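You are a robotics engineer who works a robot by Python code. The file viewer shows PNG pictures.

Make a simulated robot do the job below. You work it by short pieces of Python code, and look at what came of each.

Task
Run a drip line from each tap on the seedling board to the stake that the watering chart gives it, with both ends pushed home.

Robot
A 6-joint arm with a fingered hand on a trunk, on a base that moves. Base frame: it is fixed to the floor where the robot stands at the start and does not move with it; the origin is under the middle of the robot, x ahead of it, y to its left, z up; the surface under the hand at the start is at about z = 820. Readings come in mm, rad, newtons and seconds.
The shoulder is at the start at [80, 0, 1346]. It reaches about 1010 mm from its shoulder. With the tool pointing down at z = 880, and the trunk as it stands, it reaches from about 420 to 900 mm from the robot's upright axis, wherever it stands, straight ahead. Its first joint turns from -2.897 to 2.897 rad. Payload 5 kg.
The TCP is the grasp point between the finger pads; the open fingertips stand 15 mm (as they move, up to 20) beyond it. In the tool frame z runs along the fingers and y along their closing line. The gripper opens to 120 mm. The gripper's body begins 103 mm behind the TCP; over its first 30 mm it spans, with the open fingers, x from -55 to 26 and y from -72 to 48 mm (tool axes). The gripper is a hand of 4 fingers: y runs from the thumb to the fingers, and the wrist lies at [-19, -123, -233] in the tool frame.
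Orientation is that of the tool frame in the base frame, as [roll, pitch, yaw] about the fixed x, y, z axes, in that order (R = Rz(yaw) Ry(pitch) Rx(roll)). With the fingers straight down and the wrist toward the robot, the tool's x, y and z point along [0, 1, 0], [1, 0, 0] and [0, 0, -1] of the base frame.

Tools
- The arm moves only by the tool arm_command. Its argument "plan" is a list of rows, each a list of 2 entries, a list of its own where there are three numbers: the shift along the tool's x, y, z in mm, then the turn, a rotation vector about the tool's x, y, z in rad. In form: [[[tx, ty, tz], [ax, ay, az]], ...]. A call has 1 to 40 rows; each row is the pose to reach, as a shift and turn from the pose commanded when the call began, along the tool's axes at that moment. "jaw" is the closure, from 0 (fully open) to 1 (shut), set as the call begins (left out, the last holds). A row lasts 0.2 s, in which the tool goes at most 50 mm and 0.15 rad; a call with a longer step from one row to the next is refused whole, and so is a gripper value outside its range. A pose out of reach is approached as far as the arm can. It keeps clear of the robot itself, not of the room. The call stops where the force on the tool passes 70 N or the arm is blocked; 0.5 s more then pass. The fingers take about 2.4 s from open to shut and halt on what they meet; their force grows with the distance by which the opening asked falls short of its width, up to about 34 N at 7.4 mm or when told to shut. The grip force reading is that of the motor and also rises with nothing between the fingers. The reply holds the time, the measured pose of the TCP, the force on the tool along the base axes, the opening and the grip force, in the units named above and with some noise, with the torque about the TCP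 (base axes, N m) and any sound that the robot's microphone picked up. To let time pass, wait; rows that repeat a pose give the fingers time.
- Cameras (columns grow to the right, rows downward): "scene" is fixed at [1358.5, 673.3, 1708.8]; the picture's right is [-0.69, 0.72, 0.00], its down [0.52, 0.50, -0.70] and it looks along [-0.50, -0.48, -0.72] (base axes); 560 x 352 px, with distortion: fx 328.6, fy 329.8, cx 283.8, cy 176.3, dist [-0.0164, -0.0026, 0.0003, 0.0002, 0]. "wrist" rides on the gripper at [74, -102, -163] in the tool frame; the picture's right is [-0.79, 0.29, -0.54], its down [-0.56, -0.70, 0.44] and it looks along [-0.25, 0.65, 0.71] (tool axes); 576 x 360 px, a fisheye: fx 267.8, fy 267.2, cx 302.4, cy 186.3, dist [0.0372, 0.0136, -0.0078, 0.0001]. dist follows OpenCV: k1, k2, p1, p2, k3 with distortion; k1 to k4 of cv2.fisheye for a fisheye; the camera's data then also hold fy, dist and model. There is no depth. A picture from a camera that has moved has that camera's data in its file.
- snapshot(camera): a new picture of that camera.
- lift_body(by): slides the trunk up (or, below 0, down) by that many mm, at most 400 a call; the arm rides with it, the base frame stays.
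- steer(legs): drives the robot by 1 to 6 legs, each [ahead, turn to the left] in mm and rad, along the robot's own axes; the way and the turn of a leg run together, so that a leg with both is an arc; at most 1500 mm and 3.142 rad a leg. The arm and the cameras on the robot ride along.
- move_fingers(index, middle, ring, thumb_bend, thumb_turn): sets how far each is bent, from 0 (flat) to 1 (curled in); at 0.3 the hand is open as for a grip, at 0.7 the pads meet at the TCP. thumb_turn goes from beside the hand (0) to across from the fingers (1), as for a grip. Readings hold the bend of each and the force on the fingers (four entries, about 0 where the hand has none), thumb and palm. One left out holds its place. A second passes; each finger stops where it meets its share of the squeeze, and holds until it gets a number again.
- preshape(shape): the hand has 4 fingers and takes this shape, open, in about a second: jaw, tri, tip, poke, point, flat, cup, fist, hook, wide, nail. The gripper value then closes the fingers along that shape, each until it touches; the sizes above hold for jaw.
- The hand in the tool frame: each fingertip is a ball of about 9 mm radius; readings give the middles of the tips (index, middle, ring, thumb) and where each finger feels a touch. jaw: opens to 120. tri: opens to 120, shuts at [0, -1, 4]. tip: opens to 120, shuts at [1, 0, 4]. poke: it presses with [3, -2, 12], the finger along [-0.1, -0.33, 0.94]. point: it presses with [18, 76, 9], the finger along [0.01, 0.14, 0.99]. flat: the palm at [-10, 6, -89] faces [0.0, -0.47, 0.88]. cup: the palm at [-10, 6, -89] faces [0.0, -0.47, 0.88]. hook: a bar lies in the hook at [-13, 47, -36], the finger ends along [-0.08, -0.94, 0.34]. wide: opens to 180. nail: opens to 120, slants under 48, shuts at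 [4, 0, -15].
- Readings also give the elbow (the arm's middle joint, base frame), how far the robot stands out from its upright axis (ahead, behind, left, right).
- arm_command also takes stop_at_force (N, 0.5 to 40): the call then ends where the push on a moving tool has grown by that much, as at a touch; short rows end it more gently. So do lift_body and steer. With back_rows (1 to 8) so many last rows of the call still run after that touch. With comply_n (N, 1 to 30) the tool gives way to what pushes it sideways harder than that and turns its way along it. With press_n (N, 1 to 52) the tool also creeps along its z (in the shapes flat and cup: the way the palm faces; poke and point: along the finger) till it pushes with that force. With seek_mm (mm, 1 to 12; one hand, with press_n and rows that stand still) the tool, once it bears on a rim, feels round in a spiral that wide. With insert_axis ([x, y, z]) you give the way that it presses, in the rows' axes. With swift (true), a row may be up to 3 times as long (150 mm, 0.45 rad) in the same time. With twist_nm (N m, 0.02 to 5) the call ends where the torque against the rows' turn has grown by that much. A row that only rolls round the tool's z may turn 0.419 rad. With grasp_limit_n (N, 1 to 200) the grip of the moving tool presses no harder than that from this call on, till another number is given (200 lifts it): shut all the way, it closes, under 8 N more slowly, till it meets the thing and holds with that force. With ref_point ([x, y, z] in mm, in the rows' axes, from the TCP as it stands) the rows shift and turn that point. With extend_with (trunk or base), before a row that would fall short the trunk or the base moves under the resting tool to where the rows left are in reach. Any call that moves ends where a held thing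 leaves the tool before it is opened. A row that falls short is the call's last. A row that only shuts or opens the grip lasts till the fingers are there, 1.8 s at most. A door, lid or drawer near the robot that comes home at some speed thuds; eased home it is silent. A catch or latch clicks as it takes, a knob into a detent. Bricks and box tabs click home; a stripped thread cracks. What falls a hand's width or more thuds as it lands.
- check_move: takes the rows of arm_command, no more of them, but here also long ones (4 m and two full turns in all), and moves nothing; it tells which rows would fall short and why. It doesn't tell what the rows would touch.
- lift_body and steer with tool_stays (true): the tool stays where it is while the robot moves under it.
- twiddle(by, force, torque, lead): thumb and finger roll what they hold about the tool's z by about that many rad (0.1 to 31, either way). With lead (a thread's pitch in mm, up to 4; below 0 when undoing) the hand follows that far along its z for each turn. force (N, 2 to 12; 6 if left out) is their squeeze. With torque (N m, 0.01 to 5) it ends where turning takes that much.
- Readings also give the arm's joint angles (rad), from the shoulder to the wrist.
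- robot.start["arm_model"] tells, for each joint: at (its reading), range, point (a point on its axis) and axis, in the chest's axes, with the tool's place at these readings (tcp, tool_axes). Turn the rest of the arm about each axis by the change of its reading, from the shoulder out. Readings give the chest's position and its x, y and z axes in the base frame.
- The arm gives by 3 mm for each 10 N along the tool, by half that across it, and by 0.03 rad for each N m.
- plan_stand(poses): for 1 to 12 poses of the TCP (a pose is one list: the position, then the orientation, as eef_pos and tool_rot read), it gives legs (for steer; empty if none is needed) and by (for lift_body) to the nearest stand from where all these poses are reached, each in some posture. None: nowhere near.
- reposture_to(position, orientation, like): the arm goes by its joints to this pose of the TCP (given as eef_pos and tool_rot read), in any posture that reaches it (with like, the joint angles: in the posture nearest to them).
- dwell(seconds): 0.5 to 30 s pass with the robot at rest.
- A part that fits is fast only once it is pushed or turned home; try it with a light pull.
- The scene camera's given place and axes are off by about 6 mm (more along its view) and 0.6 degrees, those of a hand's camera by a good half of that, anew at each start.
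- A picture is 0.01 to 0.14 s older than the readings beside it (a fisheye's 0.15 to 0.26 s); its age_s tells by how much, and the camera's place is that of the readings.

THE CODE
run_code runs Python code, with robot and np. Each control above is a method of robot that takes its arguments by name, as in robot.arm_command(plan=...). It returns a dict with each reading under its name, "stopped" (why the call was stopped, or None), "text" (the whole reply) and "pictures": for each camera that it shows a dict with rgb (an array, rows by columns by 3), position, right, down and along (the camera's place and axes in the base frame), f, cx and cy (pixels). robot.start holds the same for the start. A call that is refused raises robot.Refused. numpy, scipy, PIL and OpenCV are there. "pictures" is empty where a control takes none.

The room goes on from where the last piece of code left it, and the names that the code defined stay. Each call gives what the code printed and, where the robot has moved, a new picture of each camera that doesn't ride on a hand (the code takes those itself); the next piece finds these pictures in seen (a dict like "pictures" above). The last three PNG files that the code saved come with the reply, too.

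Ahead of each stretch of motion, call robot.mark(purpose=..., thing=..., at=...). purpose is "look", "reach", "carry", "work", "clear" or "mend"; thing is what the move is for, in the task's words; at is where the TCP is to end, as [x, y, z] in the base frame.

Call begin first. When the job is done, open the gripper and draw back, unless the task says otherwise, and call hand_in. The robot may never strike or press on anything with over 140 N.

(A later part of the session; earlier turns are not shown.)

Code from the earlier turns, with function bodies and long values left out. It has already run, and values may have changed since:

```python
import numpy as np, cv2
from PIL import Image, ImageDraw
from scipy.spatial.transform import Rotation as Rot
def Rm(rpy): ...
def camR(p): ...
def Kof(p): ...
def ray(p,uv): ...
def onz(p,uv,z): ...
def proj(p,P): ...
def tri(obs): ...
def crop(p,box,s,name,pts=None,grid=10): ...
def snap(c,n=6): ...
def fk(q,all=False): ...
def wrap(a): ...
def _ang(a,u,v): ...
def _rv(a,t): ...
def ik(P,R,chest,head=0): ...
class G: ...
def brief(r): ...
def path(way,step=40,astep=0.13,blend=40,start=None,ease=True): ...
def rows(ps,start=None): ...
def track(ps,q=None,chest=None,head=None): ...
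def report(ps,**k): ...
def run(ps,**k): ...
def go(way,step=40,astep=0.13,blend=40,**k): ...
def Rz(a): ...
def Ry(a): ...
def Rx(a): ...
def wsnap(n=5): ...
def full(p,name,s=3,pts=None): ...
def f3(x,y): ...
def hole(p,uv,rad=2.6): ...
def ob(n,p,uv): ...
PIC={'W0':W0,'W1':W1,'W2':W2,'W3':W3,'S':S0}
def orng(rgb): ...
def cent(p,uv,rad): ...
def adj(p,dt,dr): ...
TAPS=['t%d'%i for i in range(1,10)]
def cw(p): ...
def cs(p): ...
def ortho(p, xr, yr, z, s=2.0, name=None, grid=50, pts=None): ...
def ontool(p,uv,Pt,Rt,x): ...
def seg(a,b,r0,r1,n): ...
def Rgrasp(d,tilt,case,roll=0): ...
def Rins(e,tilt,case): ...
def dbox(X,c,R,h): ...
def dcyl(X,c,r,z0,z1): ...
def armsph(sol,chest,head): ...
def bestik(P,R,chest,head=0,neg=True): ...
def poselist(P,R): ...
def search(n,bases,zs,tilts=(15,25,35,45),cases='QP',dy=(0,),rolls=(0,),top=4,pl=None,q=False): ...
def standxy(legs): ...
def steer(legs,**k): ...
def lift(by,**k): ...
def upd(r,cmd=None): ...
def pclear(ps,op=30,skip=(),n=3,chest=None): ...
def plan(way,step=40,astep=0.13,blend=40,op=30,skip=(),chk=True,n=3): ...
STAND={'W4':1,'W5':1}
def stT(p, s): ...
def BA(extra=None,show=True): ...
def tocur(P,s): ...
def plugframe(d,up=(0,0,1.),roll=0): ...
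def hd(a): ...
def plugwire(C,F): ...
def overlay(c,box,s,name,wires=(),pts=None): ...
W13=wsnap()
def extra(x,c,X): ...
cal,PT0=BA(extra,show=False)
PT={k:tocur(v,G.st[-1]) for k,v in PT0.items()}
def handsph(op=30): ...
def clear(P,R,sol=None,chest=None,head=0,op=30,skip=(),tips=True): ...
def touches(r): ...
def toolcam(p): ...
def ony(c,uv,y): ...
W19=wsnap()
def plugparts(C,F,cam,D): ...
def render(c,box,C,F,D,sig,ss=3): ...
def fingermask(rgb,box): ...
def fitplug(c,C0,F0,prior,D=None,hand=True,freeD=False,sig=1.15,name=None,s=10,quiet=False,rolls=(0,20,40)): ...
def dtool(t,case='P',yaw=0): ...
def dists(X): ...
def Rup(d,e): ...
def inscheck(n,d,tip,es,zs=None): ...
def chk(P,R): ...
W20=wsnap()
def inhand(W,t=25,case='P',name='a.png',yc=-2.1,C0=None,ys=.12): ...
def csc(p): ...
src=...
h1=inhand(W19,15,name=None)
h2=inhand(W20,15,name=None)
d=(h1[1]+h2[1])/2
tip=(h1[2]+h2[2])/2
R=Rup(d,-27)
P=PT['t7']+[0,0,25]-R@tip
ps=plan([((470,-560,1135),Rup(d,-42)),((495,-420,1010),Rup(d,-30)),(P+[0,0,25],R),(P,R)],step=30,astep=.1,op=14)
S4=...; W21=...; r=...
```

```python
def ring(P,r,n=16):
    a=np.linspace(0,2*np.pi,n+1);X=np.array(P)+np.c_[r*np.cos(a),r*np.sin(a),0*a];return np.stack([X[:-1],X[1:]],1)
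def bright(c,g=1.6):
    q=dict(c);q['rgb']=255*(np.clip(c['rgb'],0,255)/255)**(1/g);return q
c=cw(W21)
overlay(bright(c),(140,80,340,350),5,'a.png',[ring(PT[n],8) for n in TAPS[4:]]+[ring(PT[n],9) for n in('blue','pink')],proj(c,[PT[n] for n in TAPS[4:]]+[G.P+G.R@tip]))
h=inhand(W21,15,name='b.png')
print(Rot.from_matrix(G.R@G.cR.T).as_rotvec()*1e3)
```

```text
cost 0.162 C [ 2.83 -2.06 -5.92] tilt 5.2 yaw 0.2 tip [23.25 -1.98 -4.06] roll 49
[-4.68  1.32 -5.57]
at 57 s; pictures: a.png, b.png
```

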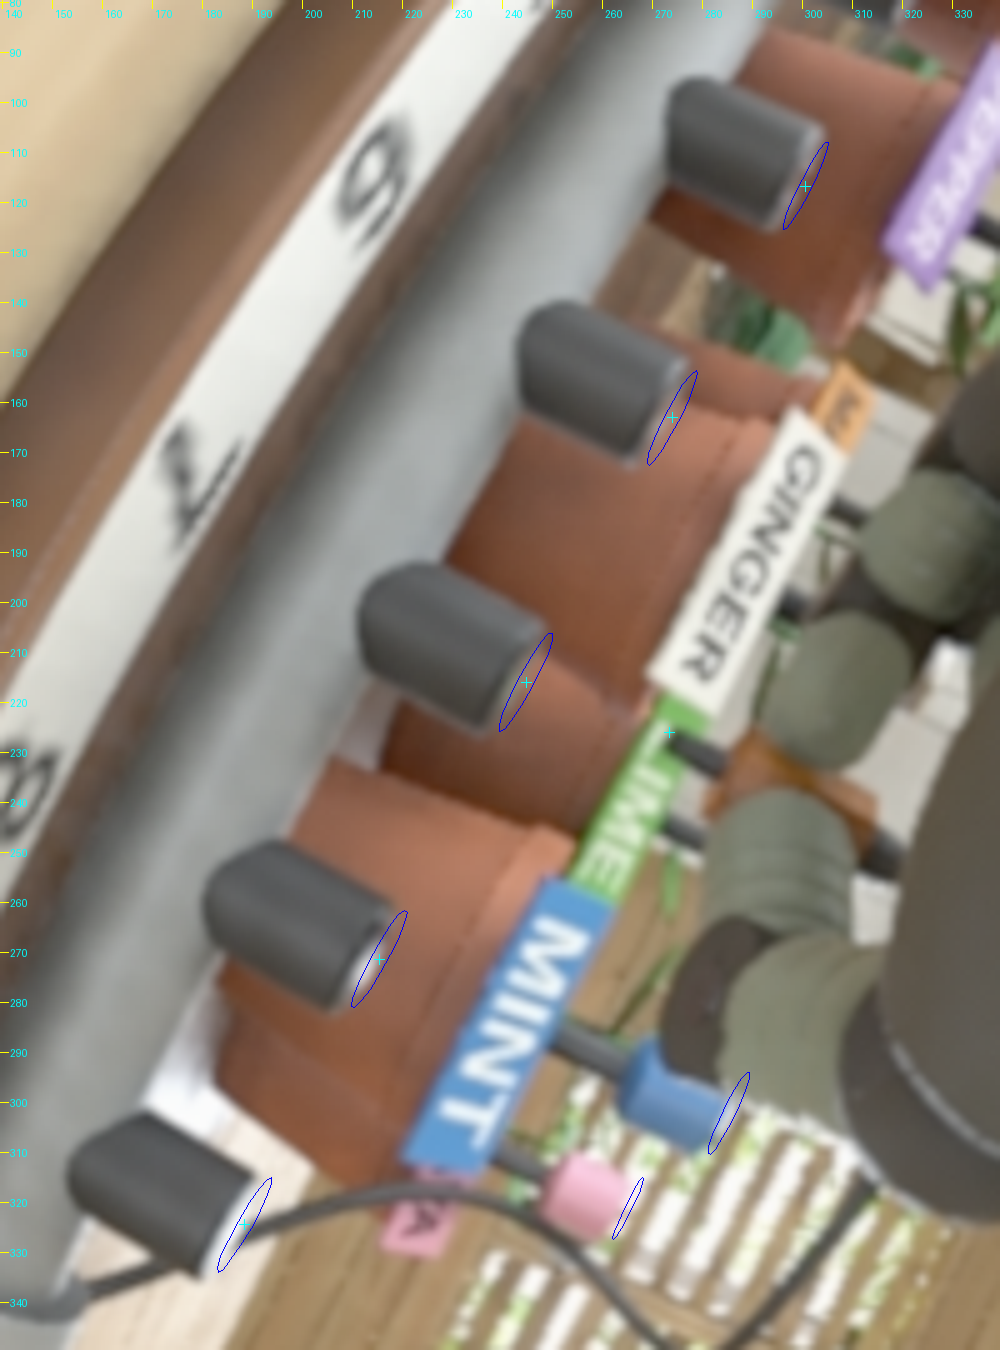

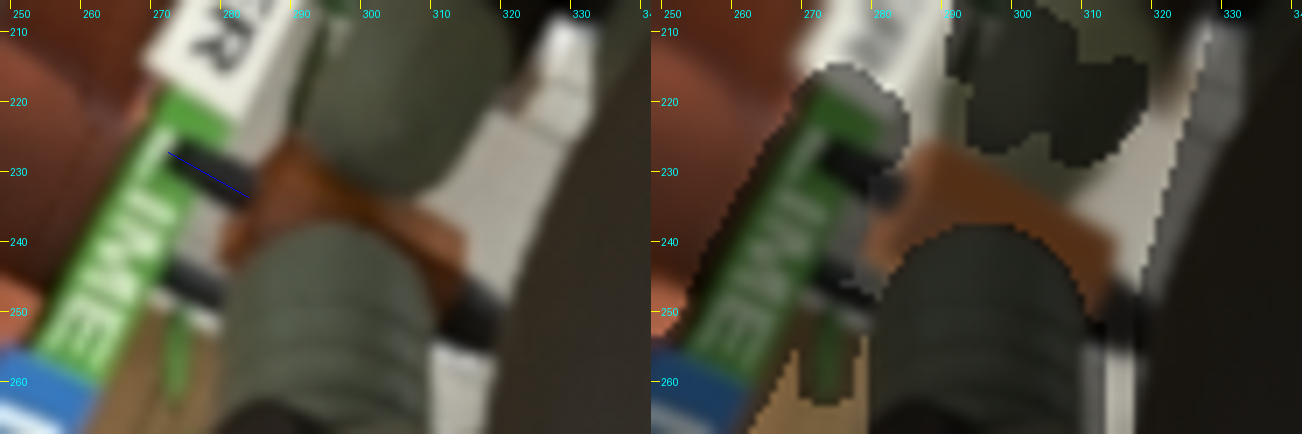

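```python
PIC['W21']=W21;STAND['W21']=1
for n,v in dict(t5=(298.6,115),t6=(271.4,162),t7=(242,214.9),t8=(212.8,270.5),t9=(185.7,324)).items(): ob(n,'W21',v)
PIC['W13']=W13;STAND['W13']=1;ob('D2','W13',(302.3,220.5))
PIC['W19']=W19;STAND['W19']=1
for n,v in dict(orange=(71,377),green=(139,504),pink=(226,628),blue=(77,646)).items():
    u=((v[0]+.5)/2-.5,(v[1]+.5)/2-.5);hh=hole(W19,u);print(n,hh-u);ob(n,'W19',hh)
PT=PT0;cal,PT0=BA(extra)
PT={k:tocur(v,G.st[-1]) for k,v in PT0.items()}
print(extra(cal,None,None),PT['t7'])
for W in(W19,W20,W21): h=inhand(W,12,name=None)
print(G.P+G.R@h[2]-PT['t7'],G.R@h[1])
```

```text
orange [-0.43 -0.14]
green [-0.31 -0.14]
pink [0.06 0.23]
blue [-0.3   0.17]
scene [-3.13 -3.03 -7.16  6.06  7.58 13.57] wrist [ 4.99 -1.02  6.01  1.08 -3.24  7.12] [0.73 0.56 0.78 1.89 1.45 1.08] z [879.82 943.19 827.19] [0.71 0.49 0.28] stands [-0.91 -3.02 -0.35] [0.61 0.7  1.76]
yellow [ 596.36 -125.66  943.21] {'W1': [-0.2, -0.2], 'W2': [0.0, 0.2], 'S': [-0.0, -0.0]}
purple [ 596.   -220.45  943.19] {'W2': [0.1, 0.0], 'S': [0.2, 0.2]}
orange [ 680.71 -268.57  943.18] {'W3': [-0.0, -0.0], 'S': [0.0, -0.3], 'W19': [0.0, -0.0]}
red [681.81 -78.5  943.21] {'W2': [-0.0, 0.0], 'S': [0.1, 0.1], 'W5': [0.1, 0.0]}
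brown [ 681.38 -173.41  943.15] {'W2': [0.1, -0.1], 'W3': [-0.1, -0.1], 'S': [-0.3, 0.1], 'W5': [-0.1, 0.0]}
blue [ 594.65 -410.64  943.17] {'W2': [0.1, 0.0], 'W3': [0.0, -0.0], 'S': [-0.0, -0.0], 'W19': [-0.1, -0.1]}
t1 [527.79 -87.4  879.82] {'W2': [-0.1, 0.0]}
t2 [ 527.44 -132.45  879.82] {'W2': [0.0, 0.0]}
t3 [ 527.1  -177.5   879.82] {'W2': [0.0, 0.1]}
t4 [ 526.77 -222.56  879.82] {'W2': [-0.0, -0.0]}
t5 [ 526.46 -267.62  879.81] {'W2': [-0.0, -0.0], 'W3': [-0.0, -0.1], 'W21': [-0.1, 0.2]}
t6 [ 526.2  -312.67  879.82] {'W2': [-0.2, -0.1], 'W3': [0.1, -0.0], 'W21': [0.2, -0.2]}
green [ 680.08 -363.5   943.2 ] {'W3': [0.0, 0.0], 'S': [-0.1, 0.1], 'W4': [0.0, 0.1], 'W19': [-0.0, -0.1]}
pink [ 679.42 -458.57  943.2 ] {'W3': [0.0, 0.1], 'S': [-0.1, 0.2], 'W4': [-0.0, -0.0], 'W19': [-0.0, -0.1]}
white [ 595.24 -315.61  943.19] {'W3': [-0.0, 0.0]}
t7 [ 525.96 -357.69  879.81] {'W3': [0.1, 0.1], 'W21': [0.1, -0.0]}
t8 [ 525.72 -402.68  879.84] {'W3': [-0.1, 0.1], 'W21': [-0.2, 0.1]}
t9 [ 525.46 -447.68  879.82] {'W3': [-0.0, -0.1], 'W21': [0.0, -0.0]}
A1 [476.01 553.96 827.21] {'S': [0.4, 0.2], 'W0': [0.2, 0.1]}
A2 [515.24 547.86 827.23] {'S': [0.3, 0.3], 'W0': [0.2, 0.1]}
C1 [786.12  -6.45 827.27] {'S': [-0.5, -0.5], 'W1': [-0.5, 0.1], 'W5': [0.1, 0.0]}
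C2 [793.05  31.89 826.93] {'S': [-0.7, -0.5], 'W1': [-0.1, 0.4], 'W2': [-0.1, -0.3], 'W5': [-0.1, -0.3]}
D1 [ 826.13 -278.08  827.06] {'S': [0.3, -0.7], 'W3': [-0.2, -0.0], 'W4': [0.2, -0.1]}
D2 [ 862.65 -265.    827.03] {'S': [0.7, -0.5], 'W2': [0.5, 0.1], 'W3': [-0.6, 0.1], 'W4': [-0.3, 0.4], 'W13': [0.3, -0.5]}
E1 [971.85 254.04 827.51] {'S': [-0.2, 0.5], 'W2': [-0.1, 0.5], 'W5': [-0.1, 0.2]}
E2 [942.49 281.18 827.39] {'S': [-0.2, 0.4], 'W2': [0.1, 0.1], 'W5': [-0.2, 0.4]}
F1 [1017.93  132.06  827.08] {'S': [0.7, -0.2], 'W2': [0.4, -1.3], 'W5': [0.3, 0.4]}
F2 [978.87 141.22 827.2 ] {'S': [0.4, -0.1], 'W2': [0.1, -0.5], 'W5': [0.3, 0.3]}
chTL [ 757.86  519.81 1082.74] {'W0': [-0.2, -0.1], 'S': [-0.4, -0.2]}
[-0.02  0.   -2.76] [ 526.9  -354.69  879.81]
cost 0.152 C [ 2.16 -1.98 -9.6 ] tilt 15.2 yaw 2.2 tip [21.92 -1.2  -4.22] roll 22
cost 0.227 C [ 3.59 -2.   -9.81] tilt 16.6 yaw 5.1 tip [23.16 -0.16 -3.97] roll 22
cost 0.166 C [ 2.22 -2.05 -5.74] tilt 5.6 yaw 0.5 tip [22.63 -1.87 -3.75] roll 48
[-0.06  2.68 22.94] [-0.19  0.03 -0.98]
at 57 s; pictures: none, as the robot has not moved
```

```python
tip=np.array([22.6,-1.5,-3.9])
robot.mark(purpose='work',thing='drip line D, first end into tap 7',at=(G.P+[0,-2.7,-32]).round().tolist())
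R=G.cR;P=G.cP+[0.1,-2.7,0]
r=run([(P+[0,0,-8],R),(P+[0,0,-16],R),(P+[0,0,-20],R)]);print(G.P+G.R@tip-PT['t7'])
W22=wsnap();c=cw(W22);overlay(bright(c),(230,190,330,280),8,'a.png',[ring(PT['t7'],9),ring(PT['t7'],2.5)],proj(c,[G.P+G.R@tip]))
```

```text
t 57.9 stop None P [539.1, -359.4, 906.1] F [-0.3, -0.4, -0.1] T [0.01, 0.0, 0.0] w 3.8 gf 11.0 ff [11.7, 0.0, 0.0, 0.0, 12.4, 0.0] q [0.941, -0.276, 0.0, 2.232, 1.14, -1.272, -2.513]
    ['touch: [[3.1, 4.3, -9.9], -, -, [2.2, -9.3, -8.7]]', "joints allow a turn about the tool's z of: [0.698, -1.396]"]
[ 1.99 -2.92  5.78]
at 58 s; pictures: scene, a.png
```

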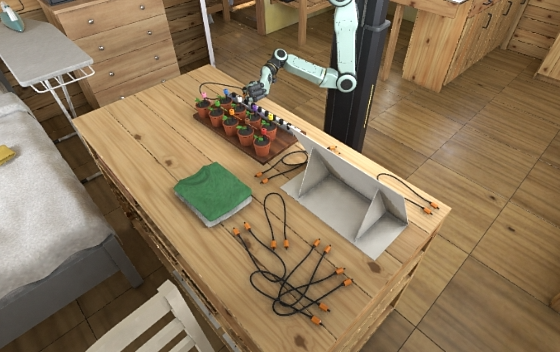

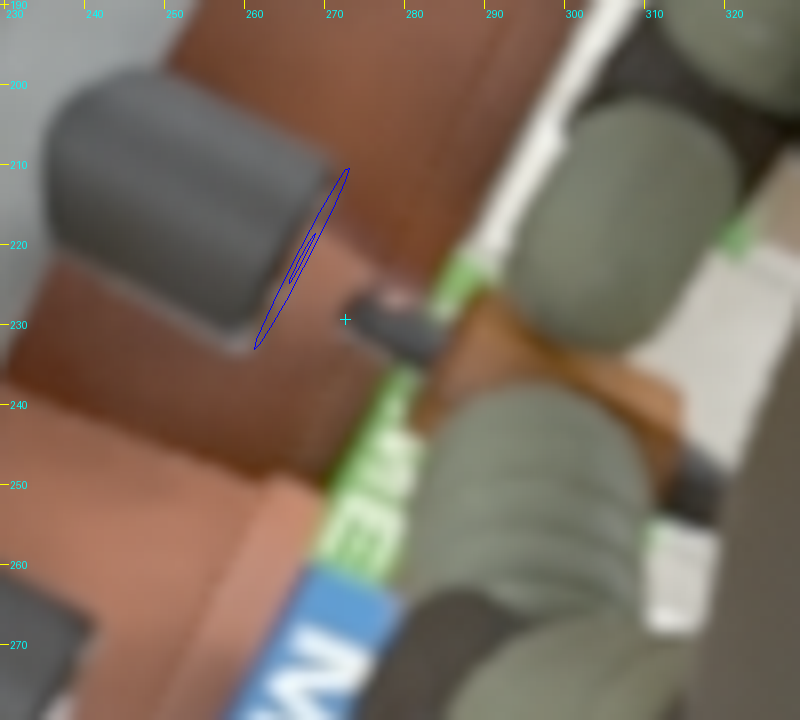

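```python
R=G.cR;P=G.cP+[-1.8,2.4,0]
r=run([(P,R),(P+[0,0,-3],R),(P+[0,0,-6],R),(P+[0,0,-9],R),(P+[0,0,-12],R),(P+[0,0,-15],R),(P+[0,0,-18],R)],stop_at_force=3);print(G.P+G.R@tip-PT['t7'])
W23=wsnap();c=cw(W23);overlay(bright(c),(230,190,330,280),8,'a.png',[ring(PT['t7'],9),ring(PT['t7'],2.5)],proj(c,[G.P+G.R@tip]))
```

```text
t 59.3 stop stopped in row 4: the force on the tool changed by as much as was asked; the commanded pose now lies on the row's line, as far along as the tool got P [536.8, -356.4, 901.0] F [0.8, -1.9, 0.2] T [-0.06, -0.01, 0.01] w 4.1 gf 13.3 ff [11.6, 0.0, 0.1, 0.0, 14.4, 0.0] q [0.941, -0.286, 0.0, 2.229, 1.141, -1.267, -2.527]
    ['touch: [[2.8, 4.0, -9.1], -, -, [6.2, -8.5, -7.8]]', "joints allow a turn about the tool's z of: [0.698, -1.396]", "stopped in row 4: the force on the tool changed by as much as was asked; the commanded pose now lies on the row's line, as far along as the tool got"]
[-0.31  0.08  0.68]
at 59 s; pictures: scene, a.png
```

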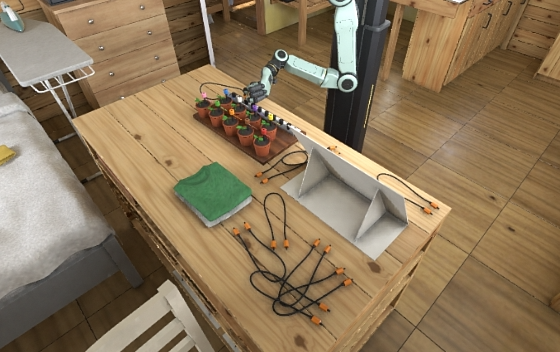

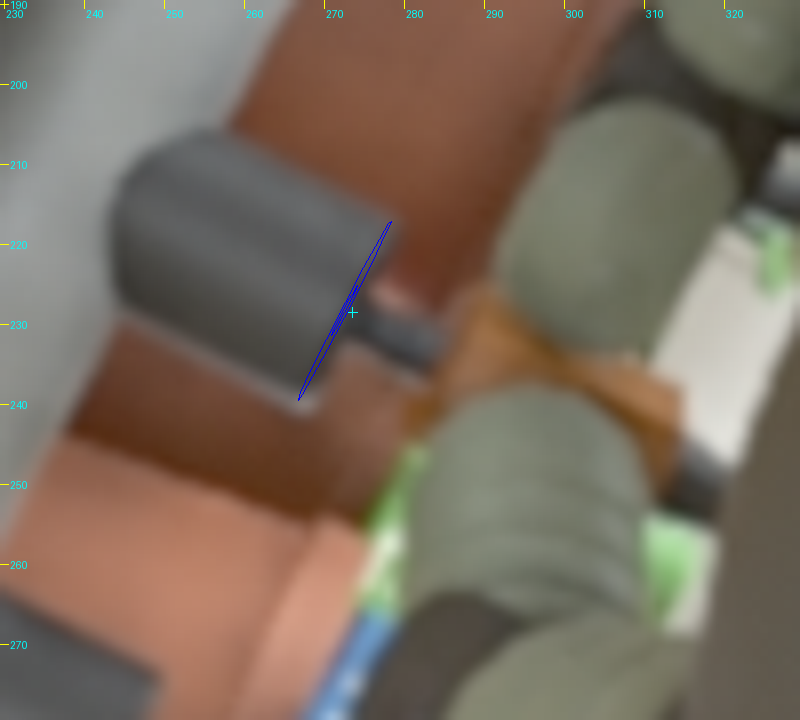

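```python
R=G.cR;P=G.cP.copy()
r=run([(P+[0,0,-z],R) for z in(2,4,6,8,10,12,14)],stop_at_force=9);print(G.P+G.R@tip-PT['t7'])
W24=wsnap();c=cw(W24);overlay(bright(c),(230,190,330,280),8,'a.png',[ring(PT['t7'],9),ring(PT['t7'],2.5)],proj(c,[G.P+G.R@tip]))
```

```text
t 61.0 stop stopped in row 6: the force on the tool changed by as much as was asked; the commanded pose now lies on the row's line, as far along as the tool got P [534.7, -356.2, 897.1] F [-1.2, -2.1, 1.5] T [-0.04, 0.0, 0.02] w 3.6 gf 24.2 ff [22.4, 0.1, 0.1, 0.0, 25.0, 0.1] q [0.942, -0.291, 0.0, 2.22, 1.148, -1.26, -2.545]
    ['touch: [[2.1, 3.6, -8.8], -, -, [2.8, -9.2, -9.2]]', "joints allow a turn about the tool's z of: [0.698, -1.396]", "stopped in row 6: the force on the tool changed by as much as was asked; the commanded pose now lies on the row's line, as far along as the tool got"]
[-2.32  0.22 -3.27]
at 61 s; pictures: scene, a.png
```

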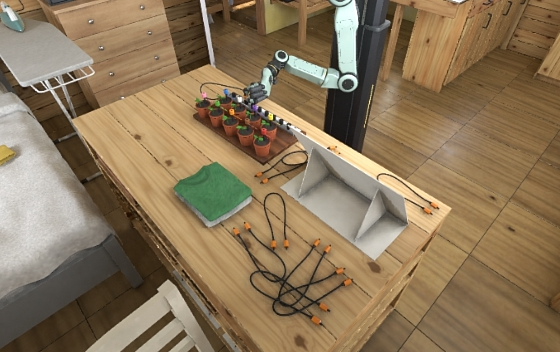

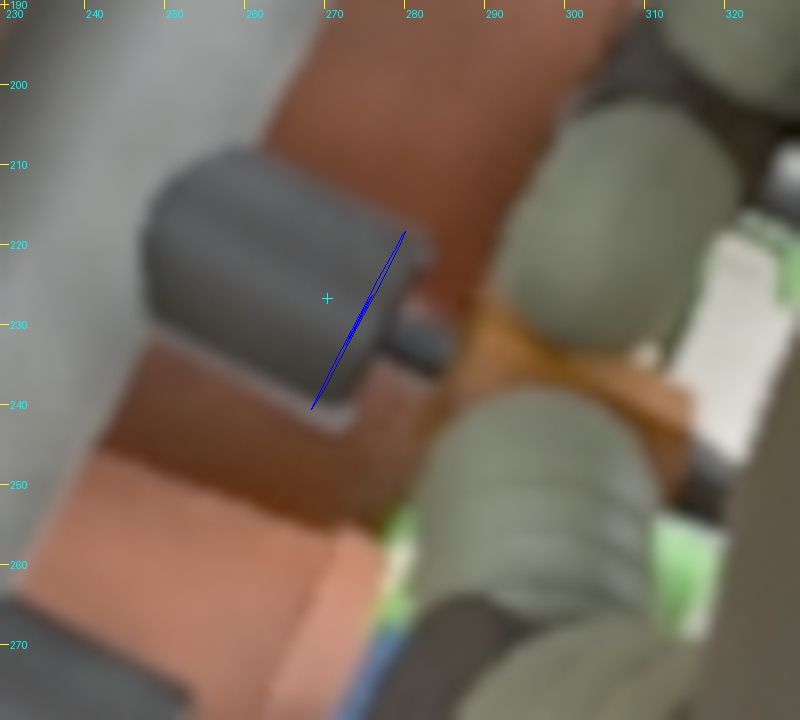

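```python
R=G.cR;P=G.cP+[0.5,-0.4,0];dn=(R.T@[0,0,-1.]).round(4).tolist()
r=run([(P,R)]*6,press_n=15,insert_axis=dn);print(G.P+G.R@tip-PT['t7'],r['fingertips'])
W25=wsnap();c=cw(W25);overlay(bright(c),(230,190,330,280),8,'a.png',[ring(PT['t7'],9),ring(PT['t7'],2.5)],proj(c,[G.P+G.R@tip]))
```

```text
t 62.3 stop None P [535.8, -356.2, 894.3] F [-0.3, -1.7, 15.0] T [0.01, 0.18, -0.06] w 3.6 gf 24.2 ff [22.4, 0.0, 0.0, 0.1, 26.2, 0.0] q [0.941, -0.295, 0.0, 2.211, 1.154, -1.251, -2.56]
    ['mean force: [-0.9, -1.93, 12.51]', 'touch: [[1.4, 3.8, -9.3], -, -, [3.1, -9.0, -9.1]]', "joints allow a turn about the tool's z of: [0.698, -1.396]"]
[-1.17  0.16 -6.1 ] [[5.0, 10.5, -14.1], [-11.0, -2.2, -69.2], [-33.2, -4.0, -77.8], [1.3, -15.8, -15.6]]
at 62 s; pictures: scene, a.png
```

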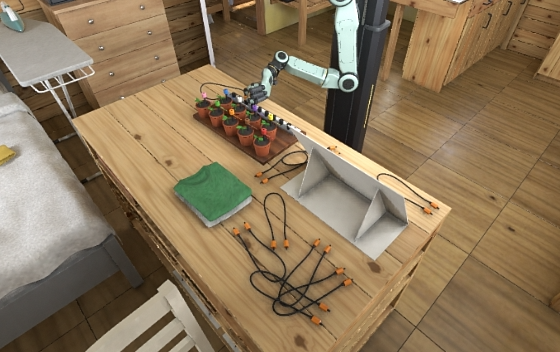

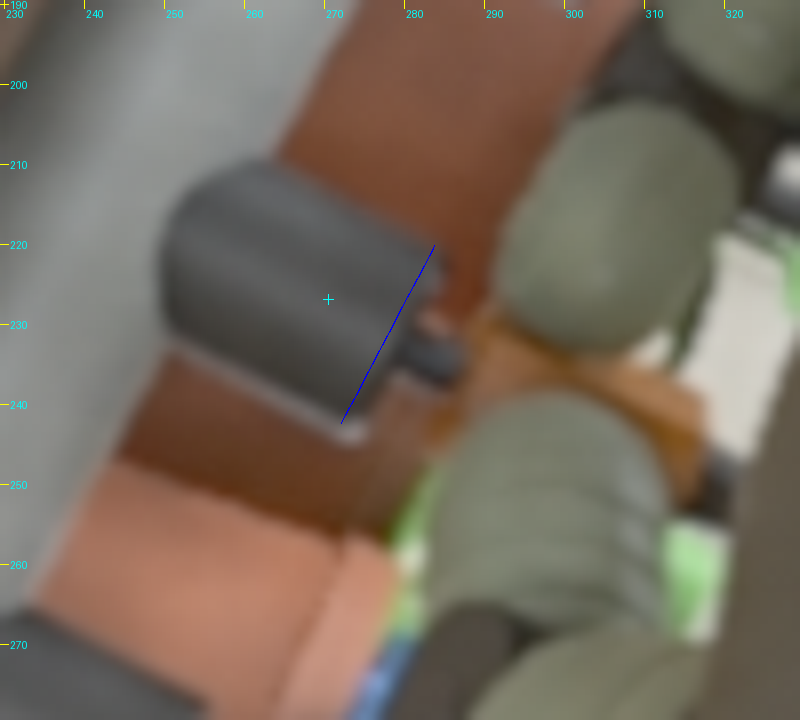

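```python
print([t-PT['t7'] for t in touches(G.r) if t is not None])
h=inhand(W25,10,name='b.png',yc=-2.5,C0=np.array([0,-2.5,-8.]));print(G.P+G.R@h[0]-PT['t7'],G.P+G.R@h[2]-PT['t7'],G.R@h[1])
W25=wsnap(16);crop(bright(W25,1.8),(262,212,326,262),16,'a.png')
S5=snap('scene',16);c=csc(S5);overlay(c,(228,72,268,108),22,'c.png',[np.array([[PT['t7'],PT['t7']+[0,0,50]]]),ring(PT['t7'],9)])
```

```text
[array([ 2.26,  6.12, 15.33]), array([-3.71, -5.31, 14.56])]
cost 0.148 C [-0.42 -2.47 -8.73] tilt 2.6 yaw -7.8 tip [19.87 -5.27 -7.81] roll 55
[ 0.44  0.16 17.38] [-5.45 -1.61 -2.17] [-0.29 -0.09 -0.95]
at 62 s; pictures: b.png, a.png, c.png
```

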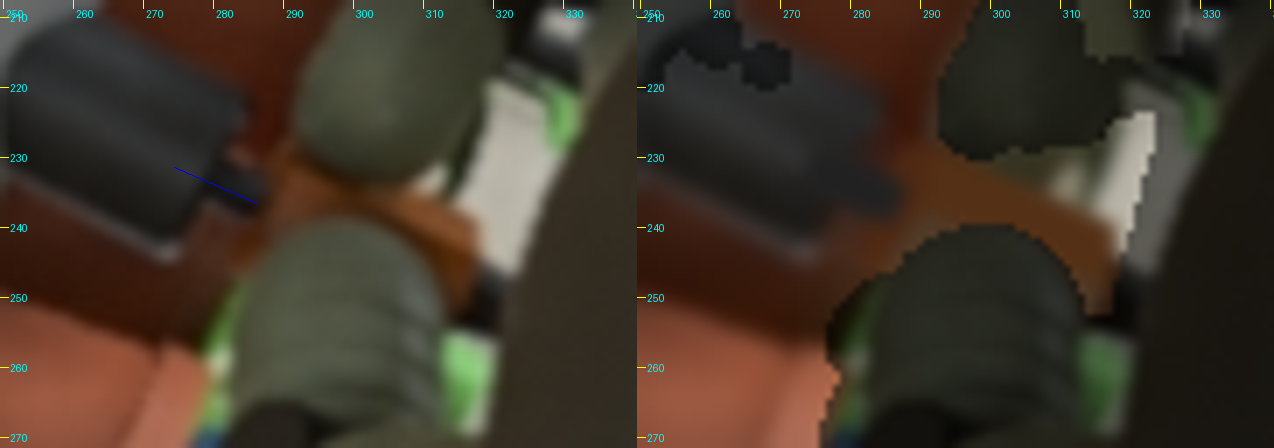

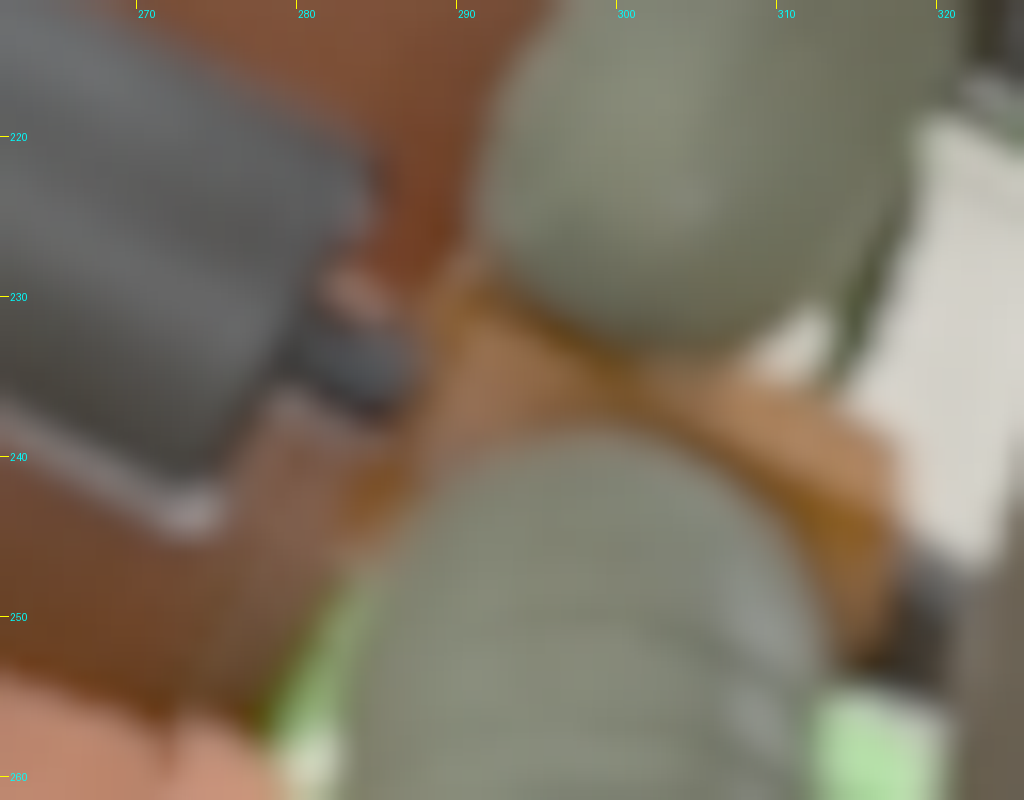

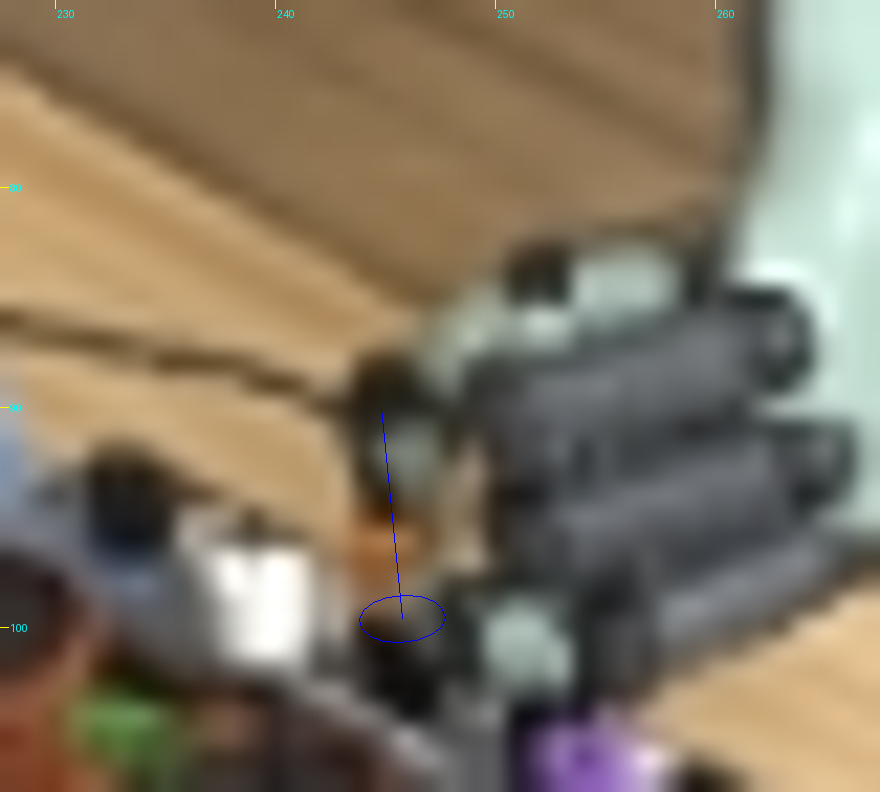

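```python
R=G.cR;P=G.cP.copy()
r=run([(P,R)]*6,press_n=24,insert_axis=dn);print(G.P+G.R@tip-PT['t7'],r['fingertips'])
W26=wsnap();crop(bright(W26,1.8),(262,212,326,262),12,'a.png')
```

```text
t 63.7 stop None P [535.4, -356.4, 892.7] F [0.6, -3.4, 22.2] T [0.44, 0.11, 0.0] w 3.6 gf 24.3 ff [33.5, 0.0, 0.0, 0.1, 25.0, 0.1] q [0.951, -0.29, 0.0, 2.194, 1.176, -1.26, -2.566]
    ['mean force: [-0.43, -2.17, 19.53]', 'touch: [[5.7, 4.7, -8.3], -, -, [3.9, -9.0, -9.6]]', "joints allow a turn about the tool's z of: [0.698, -1.396]"]
[-1.42  0.29 -7.75] [[7.2, 10.2, -14.0], [-11.0, -2.2, -69.2], [-33.2, -4.0, -77.8], [0.1, -15.1, -14.9]]
at 64 s; pictures: scene, a.png
```

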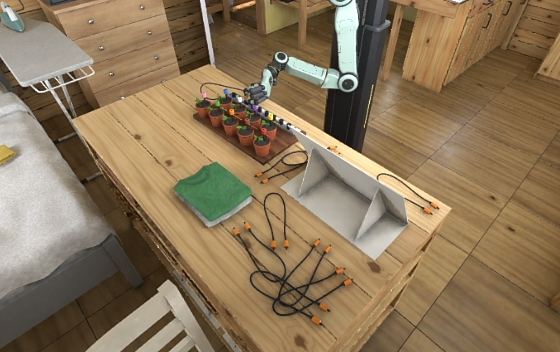

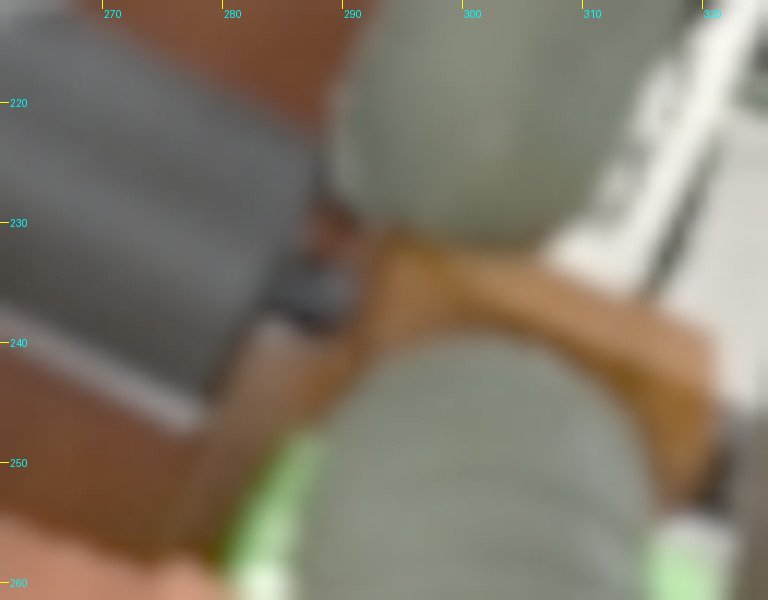

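```python
R=G.cR;P=G.P.copy()
r=run([(P+[0,0,1.5],R),(P+[0,0,3],R),(P+[0,0,3],R),(P+[0,0,3],R)],jaw=1.0,grasp_limit_n=24);print(G.P+G.R@tip-PT['t7'],r['fingertips'],[t-PT['t7'] for t in touches(G.r) if t is not None])
W27=wsnap(12);crop(bright(W27,1.8),(250,205,330,265),12,'a.png')
im=Image.new('RGB',(1600,1000))
for i,W in enumerate((W23,W24,W25,W26)): im.paste(crop(bright(W,1.8),(250,208,330,258),10,None),(800*(i%2),500*(i//2)))
im.save('b.png')
```

```text
t 64.6 stop None P [535.5, -356.5, 892.8] F [0.2, -2.2, 18.1] T [0.46, 0.1, -0.02] w 3.6 gf 23.6 ff [33.5, 0.1, 0.1, 0.0, 25.1, 0.1] q [0.951, -0.29, 0.0, 2.196, 1.175, -1.262, -2.562]
    ['mean force: [-0.02, -2.1, 17.58]', 'touch: [[6.7, 4.3, -8.6], -, -, [3.9, -9.2, -9.1]]', "joints allow a turn about the tool's z of: [0.698, -1.396]"]
[-1.36  0.2  -7.63] [[7.2, 10.2, -14.0], [-11.0, -2.2, -69.2], [-33.2, -4.0, -77.8], [0.1, -15.1, -14.9]] [array([1.32, 6.28, 8.64]), array([-4.28, -5.83, 12.15])]
at 65 s; pictures: scene, a.png, b.png
```

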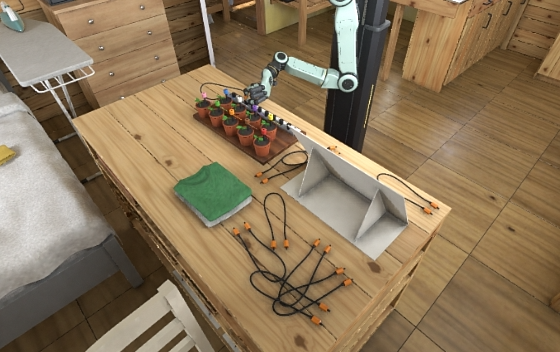

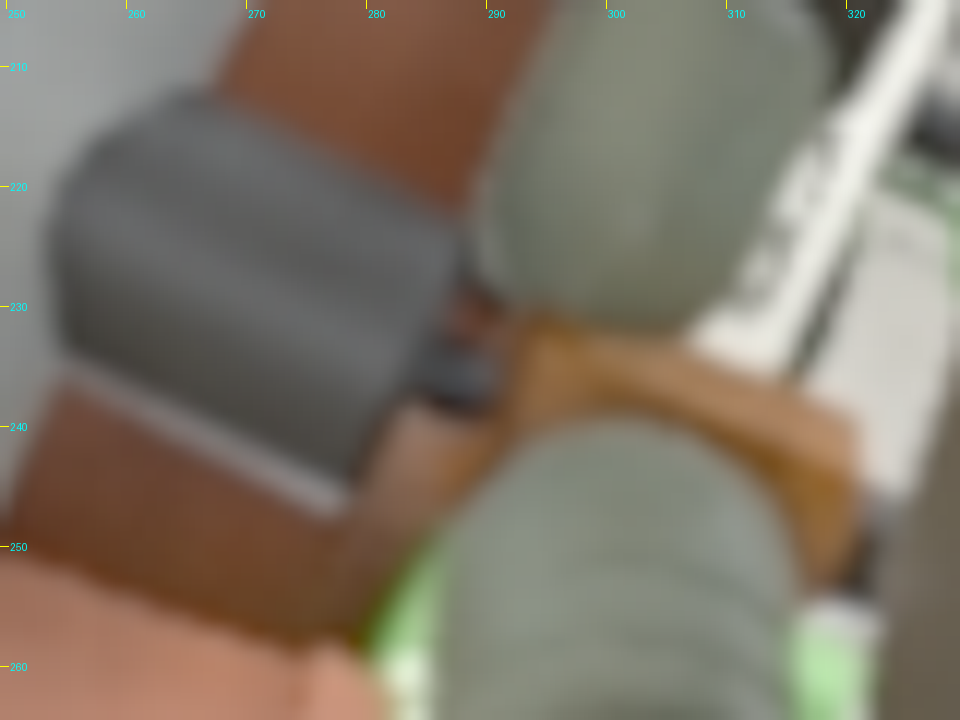

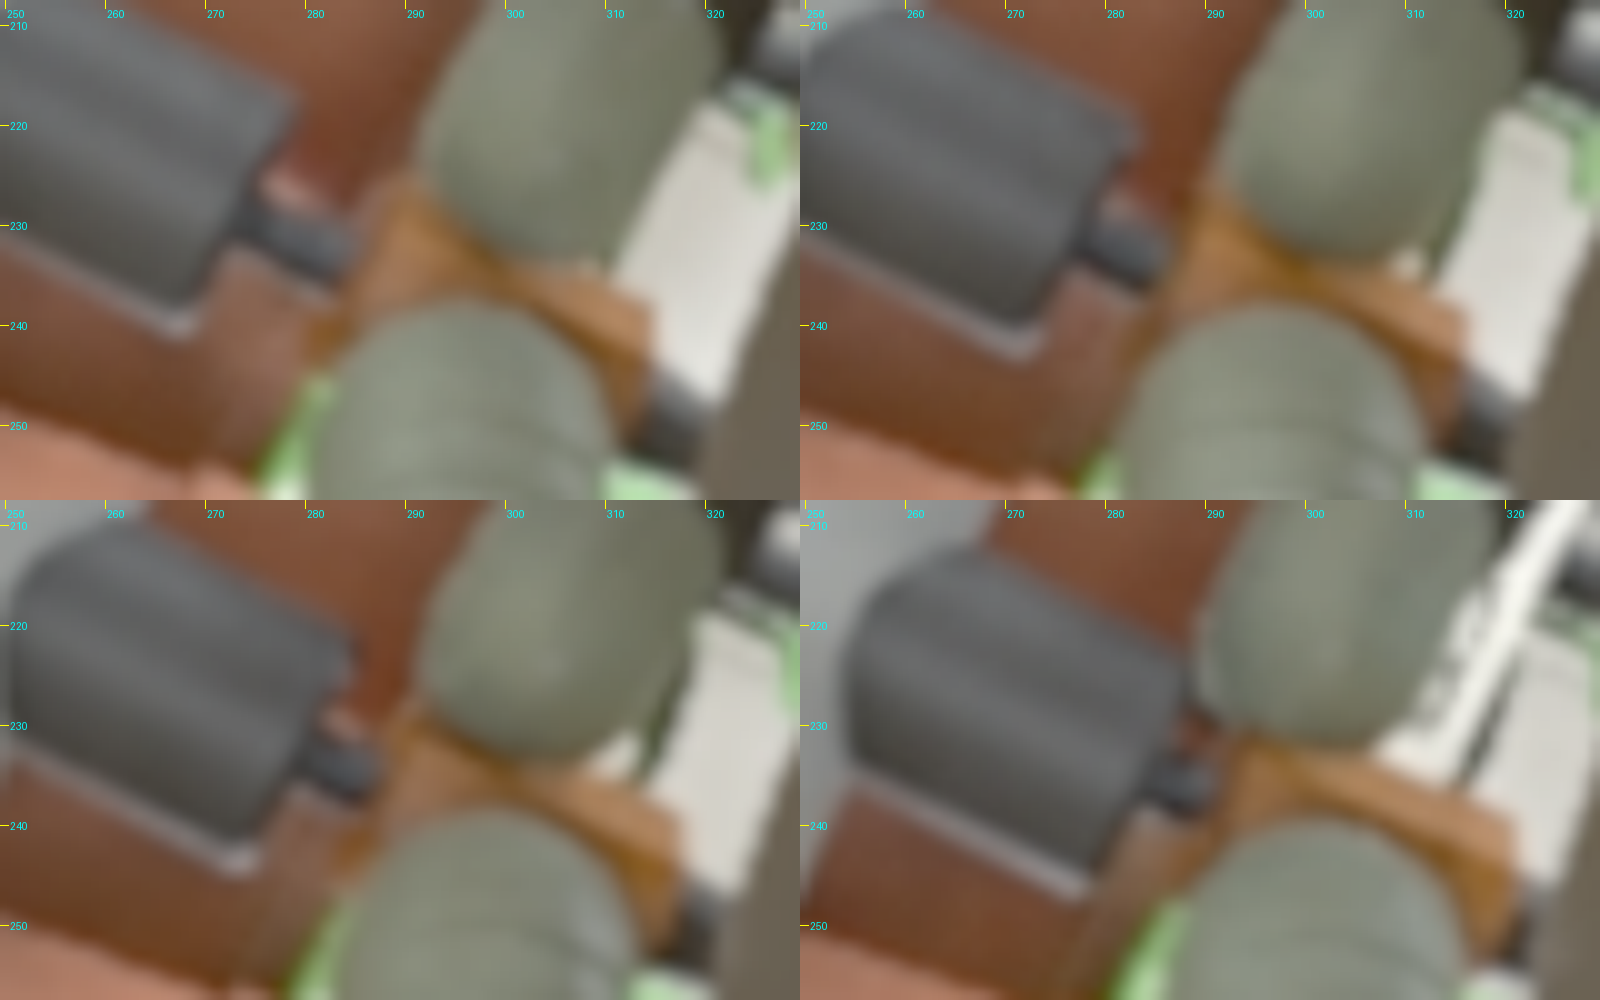

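```python
R=G.cR;P=G.cP.copy()
r=run([(P+[0,0,3],R),(P+[0,0,6],R),(P+[0,0,7.5],R),(P+[0,0,7.5],R),(P+[0,0,7.5],R)]);print(G.P+G.R@tip-PT['t7'],r['fingertips'],[t-PT['t7'] for t in touches(G.r) if t is not None])
W28=wsnap(12);crop(bright(W28,1.8),(250,205,330,265),12,'a.png')
h=inhand(W28,10,name='b.png',yc=-2.5,C0=np.array([0,-2.5,-8.]));print(G.P+G.R@h[0]-PT['t7'],G.P+G.R@h[2]-PT['t7'],G.R@h[1])
```

```text
t 65.7 stop None P [535.2, -356.6, 893.5] F [-2.1, -2.9, 1.1] T [0.24, -0.06, 0.01] w 3.1 gf 24.0 ff [29.7, 0.0, 0.0, 0.1, 25.9, 0.0] q [0.949, -0.29, 0.0, 2.204, 1.168, -1.267, -2.553]
    ['mean force: [-1.88, -2.3, 1.05]', 'touch: [[7.6, 3.5, -7.7], -, -, [4.2, -10.1, -8.8]]', "joints allow a turn about the tool's z of: [0.698, -1.396]"]
[-1.78  0.07 -6.87] [[7.2, 10.2, -14.0], [-11.0, -2.2, -69.2], [-33.2, -4.0, -77.8], [0.4, -16.2, -16.1]] [array([1.16, 5.12, 8.3 ]), array([-4.79, -6.87, 12.61])]
cost 0.148 C [  1.68  -2.48 -11.99] tilt -2.3 yaw -10.5 tip [ 21.82  -6.22 -12.81] roll 54
[-3.53  1.18 15.48] [-11.28  -0.37  -3.43] [-0.38 -0.08 -0.92]
at 66 s; pictures: scene, a.png, b.png
```

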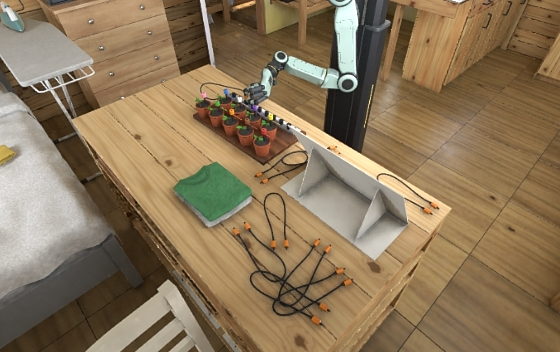

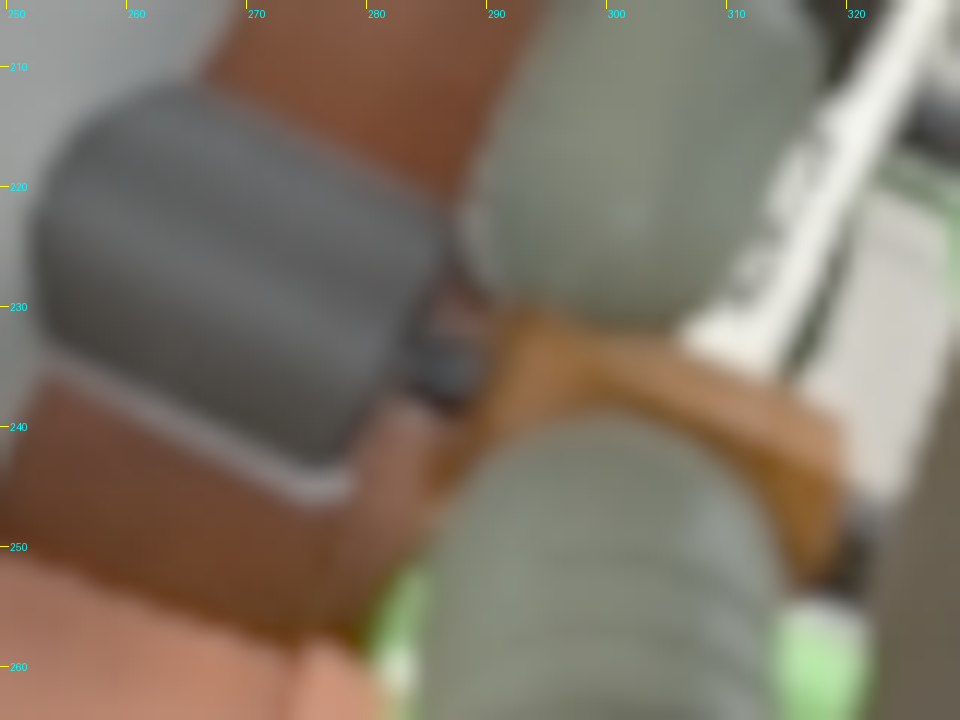

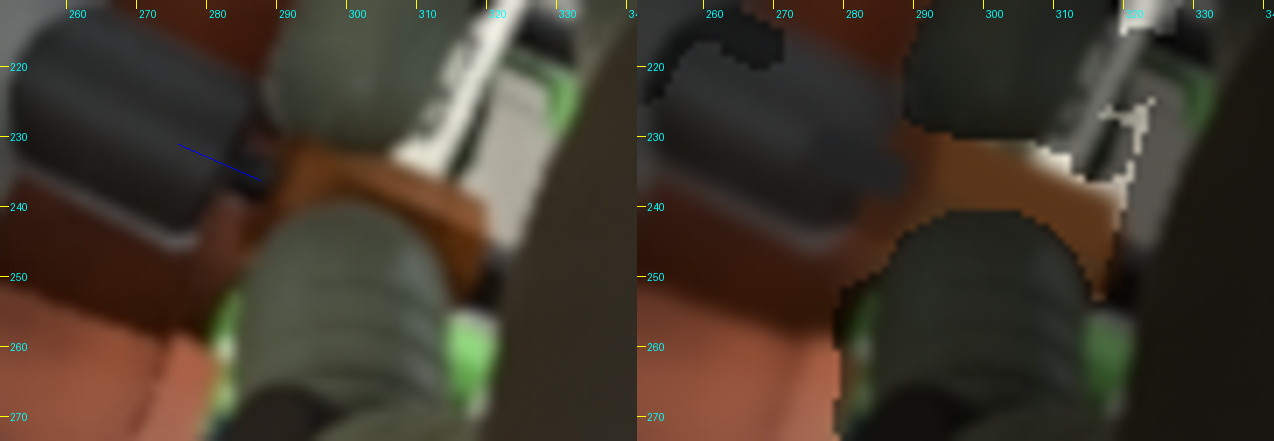

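```python
def about(P,R,c,rv,n):
    o=[]
    for t in np.arange(1,n+1)/n:
        Q=Rot.from_rotvec(np.array(rv)*t).as_matrix();o.append((c+Q@(P-c),Q@R))
    return o
G.cP,G.cR=G.P.copy(),G.R.copy()
rv=(Rot.from_rotvec([0,np.radians(-7),0])*Rot.from_rotvec([0,0,np.radians(27)])).as_rotvec()
ps=about(G.P,G.R,PT['t7']+[0,0,-2],rv,7);ps+=[ps[-1]]*2
report(ps);pclear(ps[-1:],op=14,skip=('t7',));print(robot.check_move(plan=rows(ps))['text'].split('\n')[0])
```

```text
rows 9 margin 0.18 maxdq 0.08 elbow zmin 896 qend [ 1.08 -0.05  0.    1.91  1.46 -1.76 -2.83]
  clear [(5.8, 't6', 'hand', 0), (9.3, 't8', 'hand', 0), (19.3, 'board', 'hand', 0)]
every row is in reach
at 66 s; pictures: scene
```

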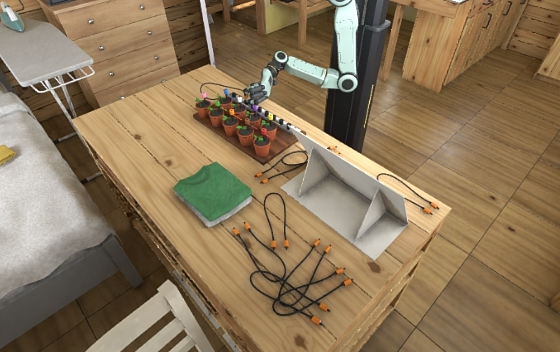

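```python
robot.mark(purpose='mend',thing='drip line D, first end into tap 7',at=ps[-1][0].round().tolist())
c0=PT['t7']+[0,0,-2]
p1=about(G.P,G.R,c0,[0,0,np.radians(25)],6);p2=about(*p1[-1],c0,[0,np.radians(-7),0],3)
r=run(p1+p2+[p2[-1]]*2,stop_at_force=12);print(G.P+G.R@tip-PT['t7'],r['fingertips'],[t-PT['t7'] for t in touches(G.r) if t is not None])
W29=wsnap(12);crop(bright(W29,1.8),(250,205,330,265),12,'a.png');full(bright(W29),'w.png',2)
```

```text
t 68.1 stop None P [534.7, -351.0, 895.6] F [-0.8, -0.1, 5.6] T [0.11, 0.09, -0.01] w 3.1 gf 24.0 ff [26.8, 0.0, 0.1, 0.0, 24.9, 0.1] q [1.08, -0.07, 0.0, 1.936, 1.447, -1.726, -2.817]
    ['mean force: [-0.59, -0.17, 5.35]', 'touch: [[6.5, 3.2, -8.4], -, -, [2.0, -8.8, -8.9]]', "joints allow a turn about the tool's z of: [1.745, -0.349]"]
[ 0.31  1.13 -5.79] [[7.6, 10.1, -13.3], [-11.0, -2.2, -69.2], [-33.2, -4.0, -77.8], [1.2, -15.6, -17.4]] [array([-1.45,  6.83, 10.52]), array([-1.53, -4.89, 15.73])]
at 68 s; pictures: scene, a.png, w.png
```

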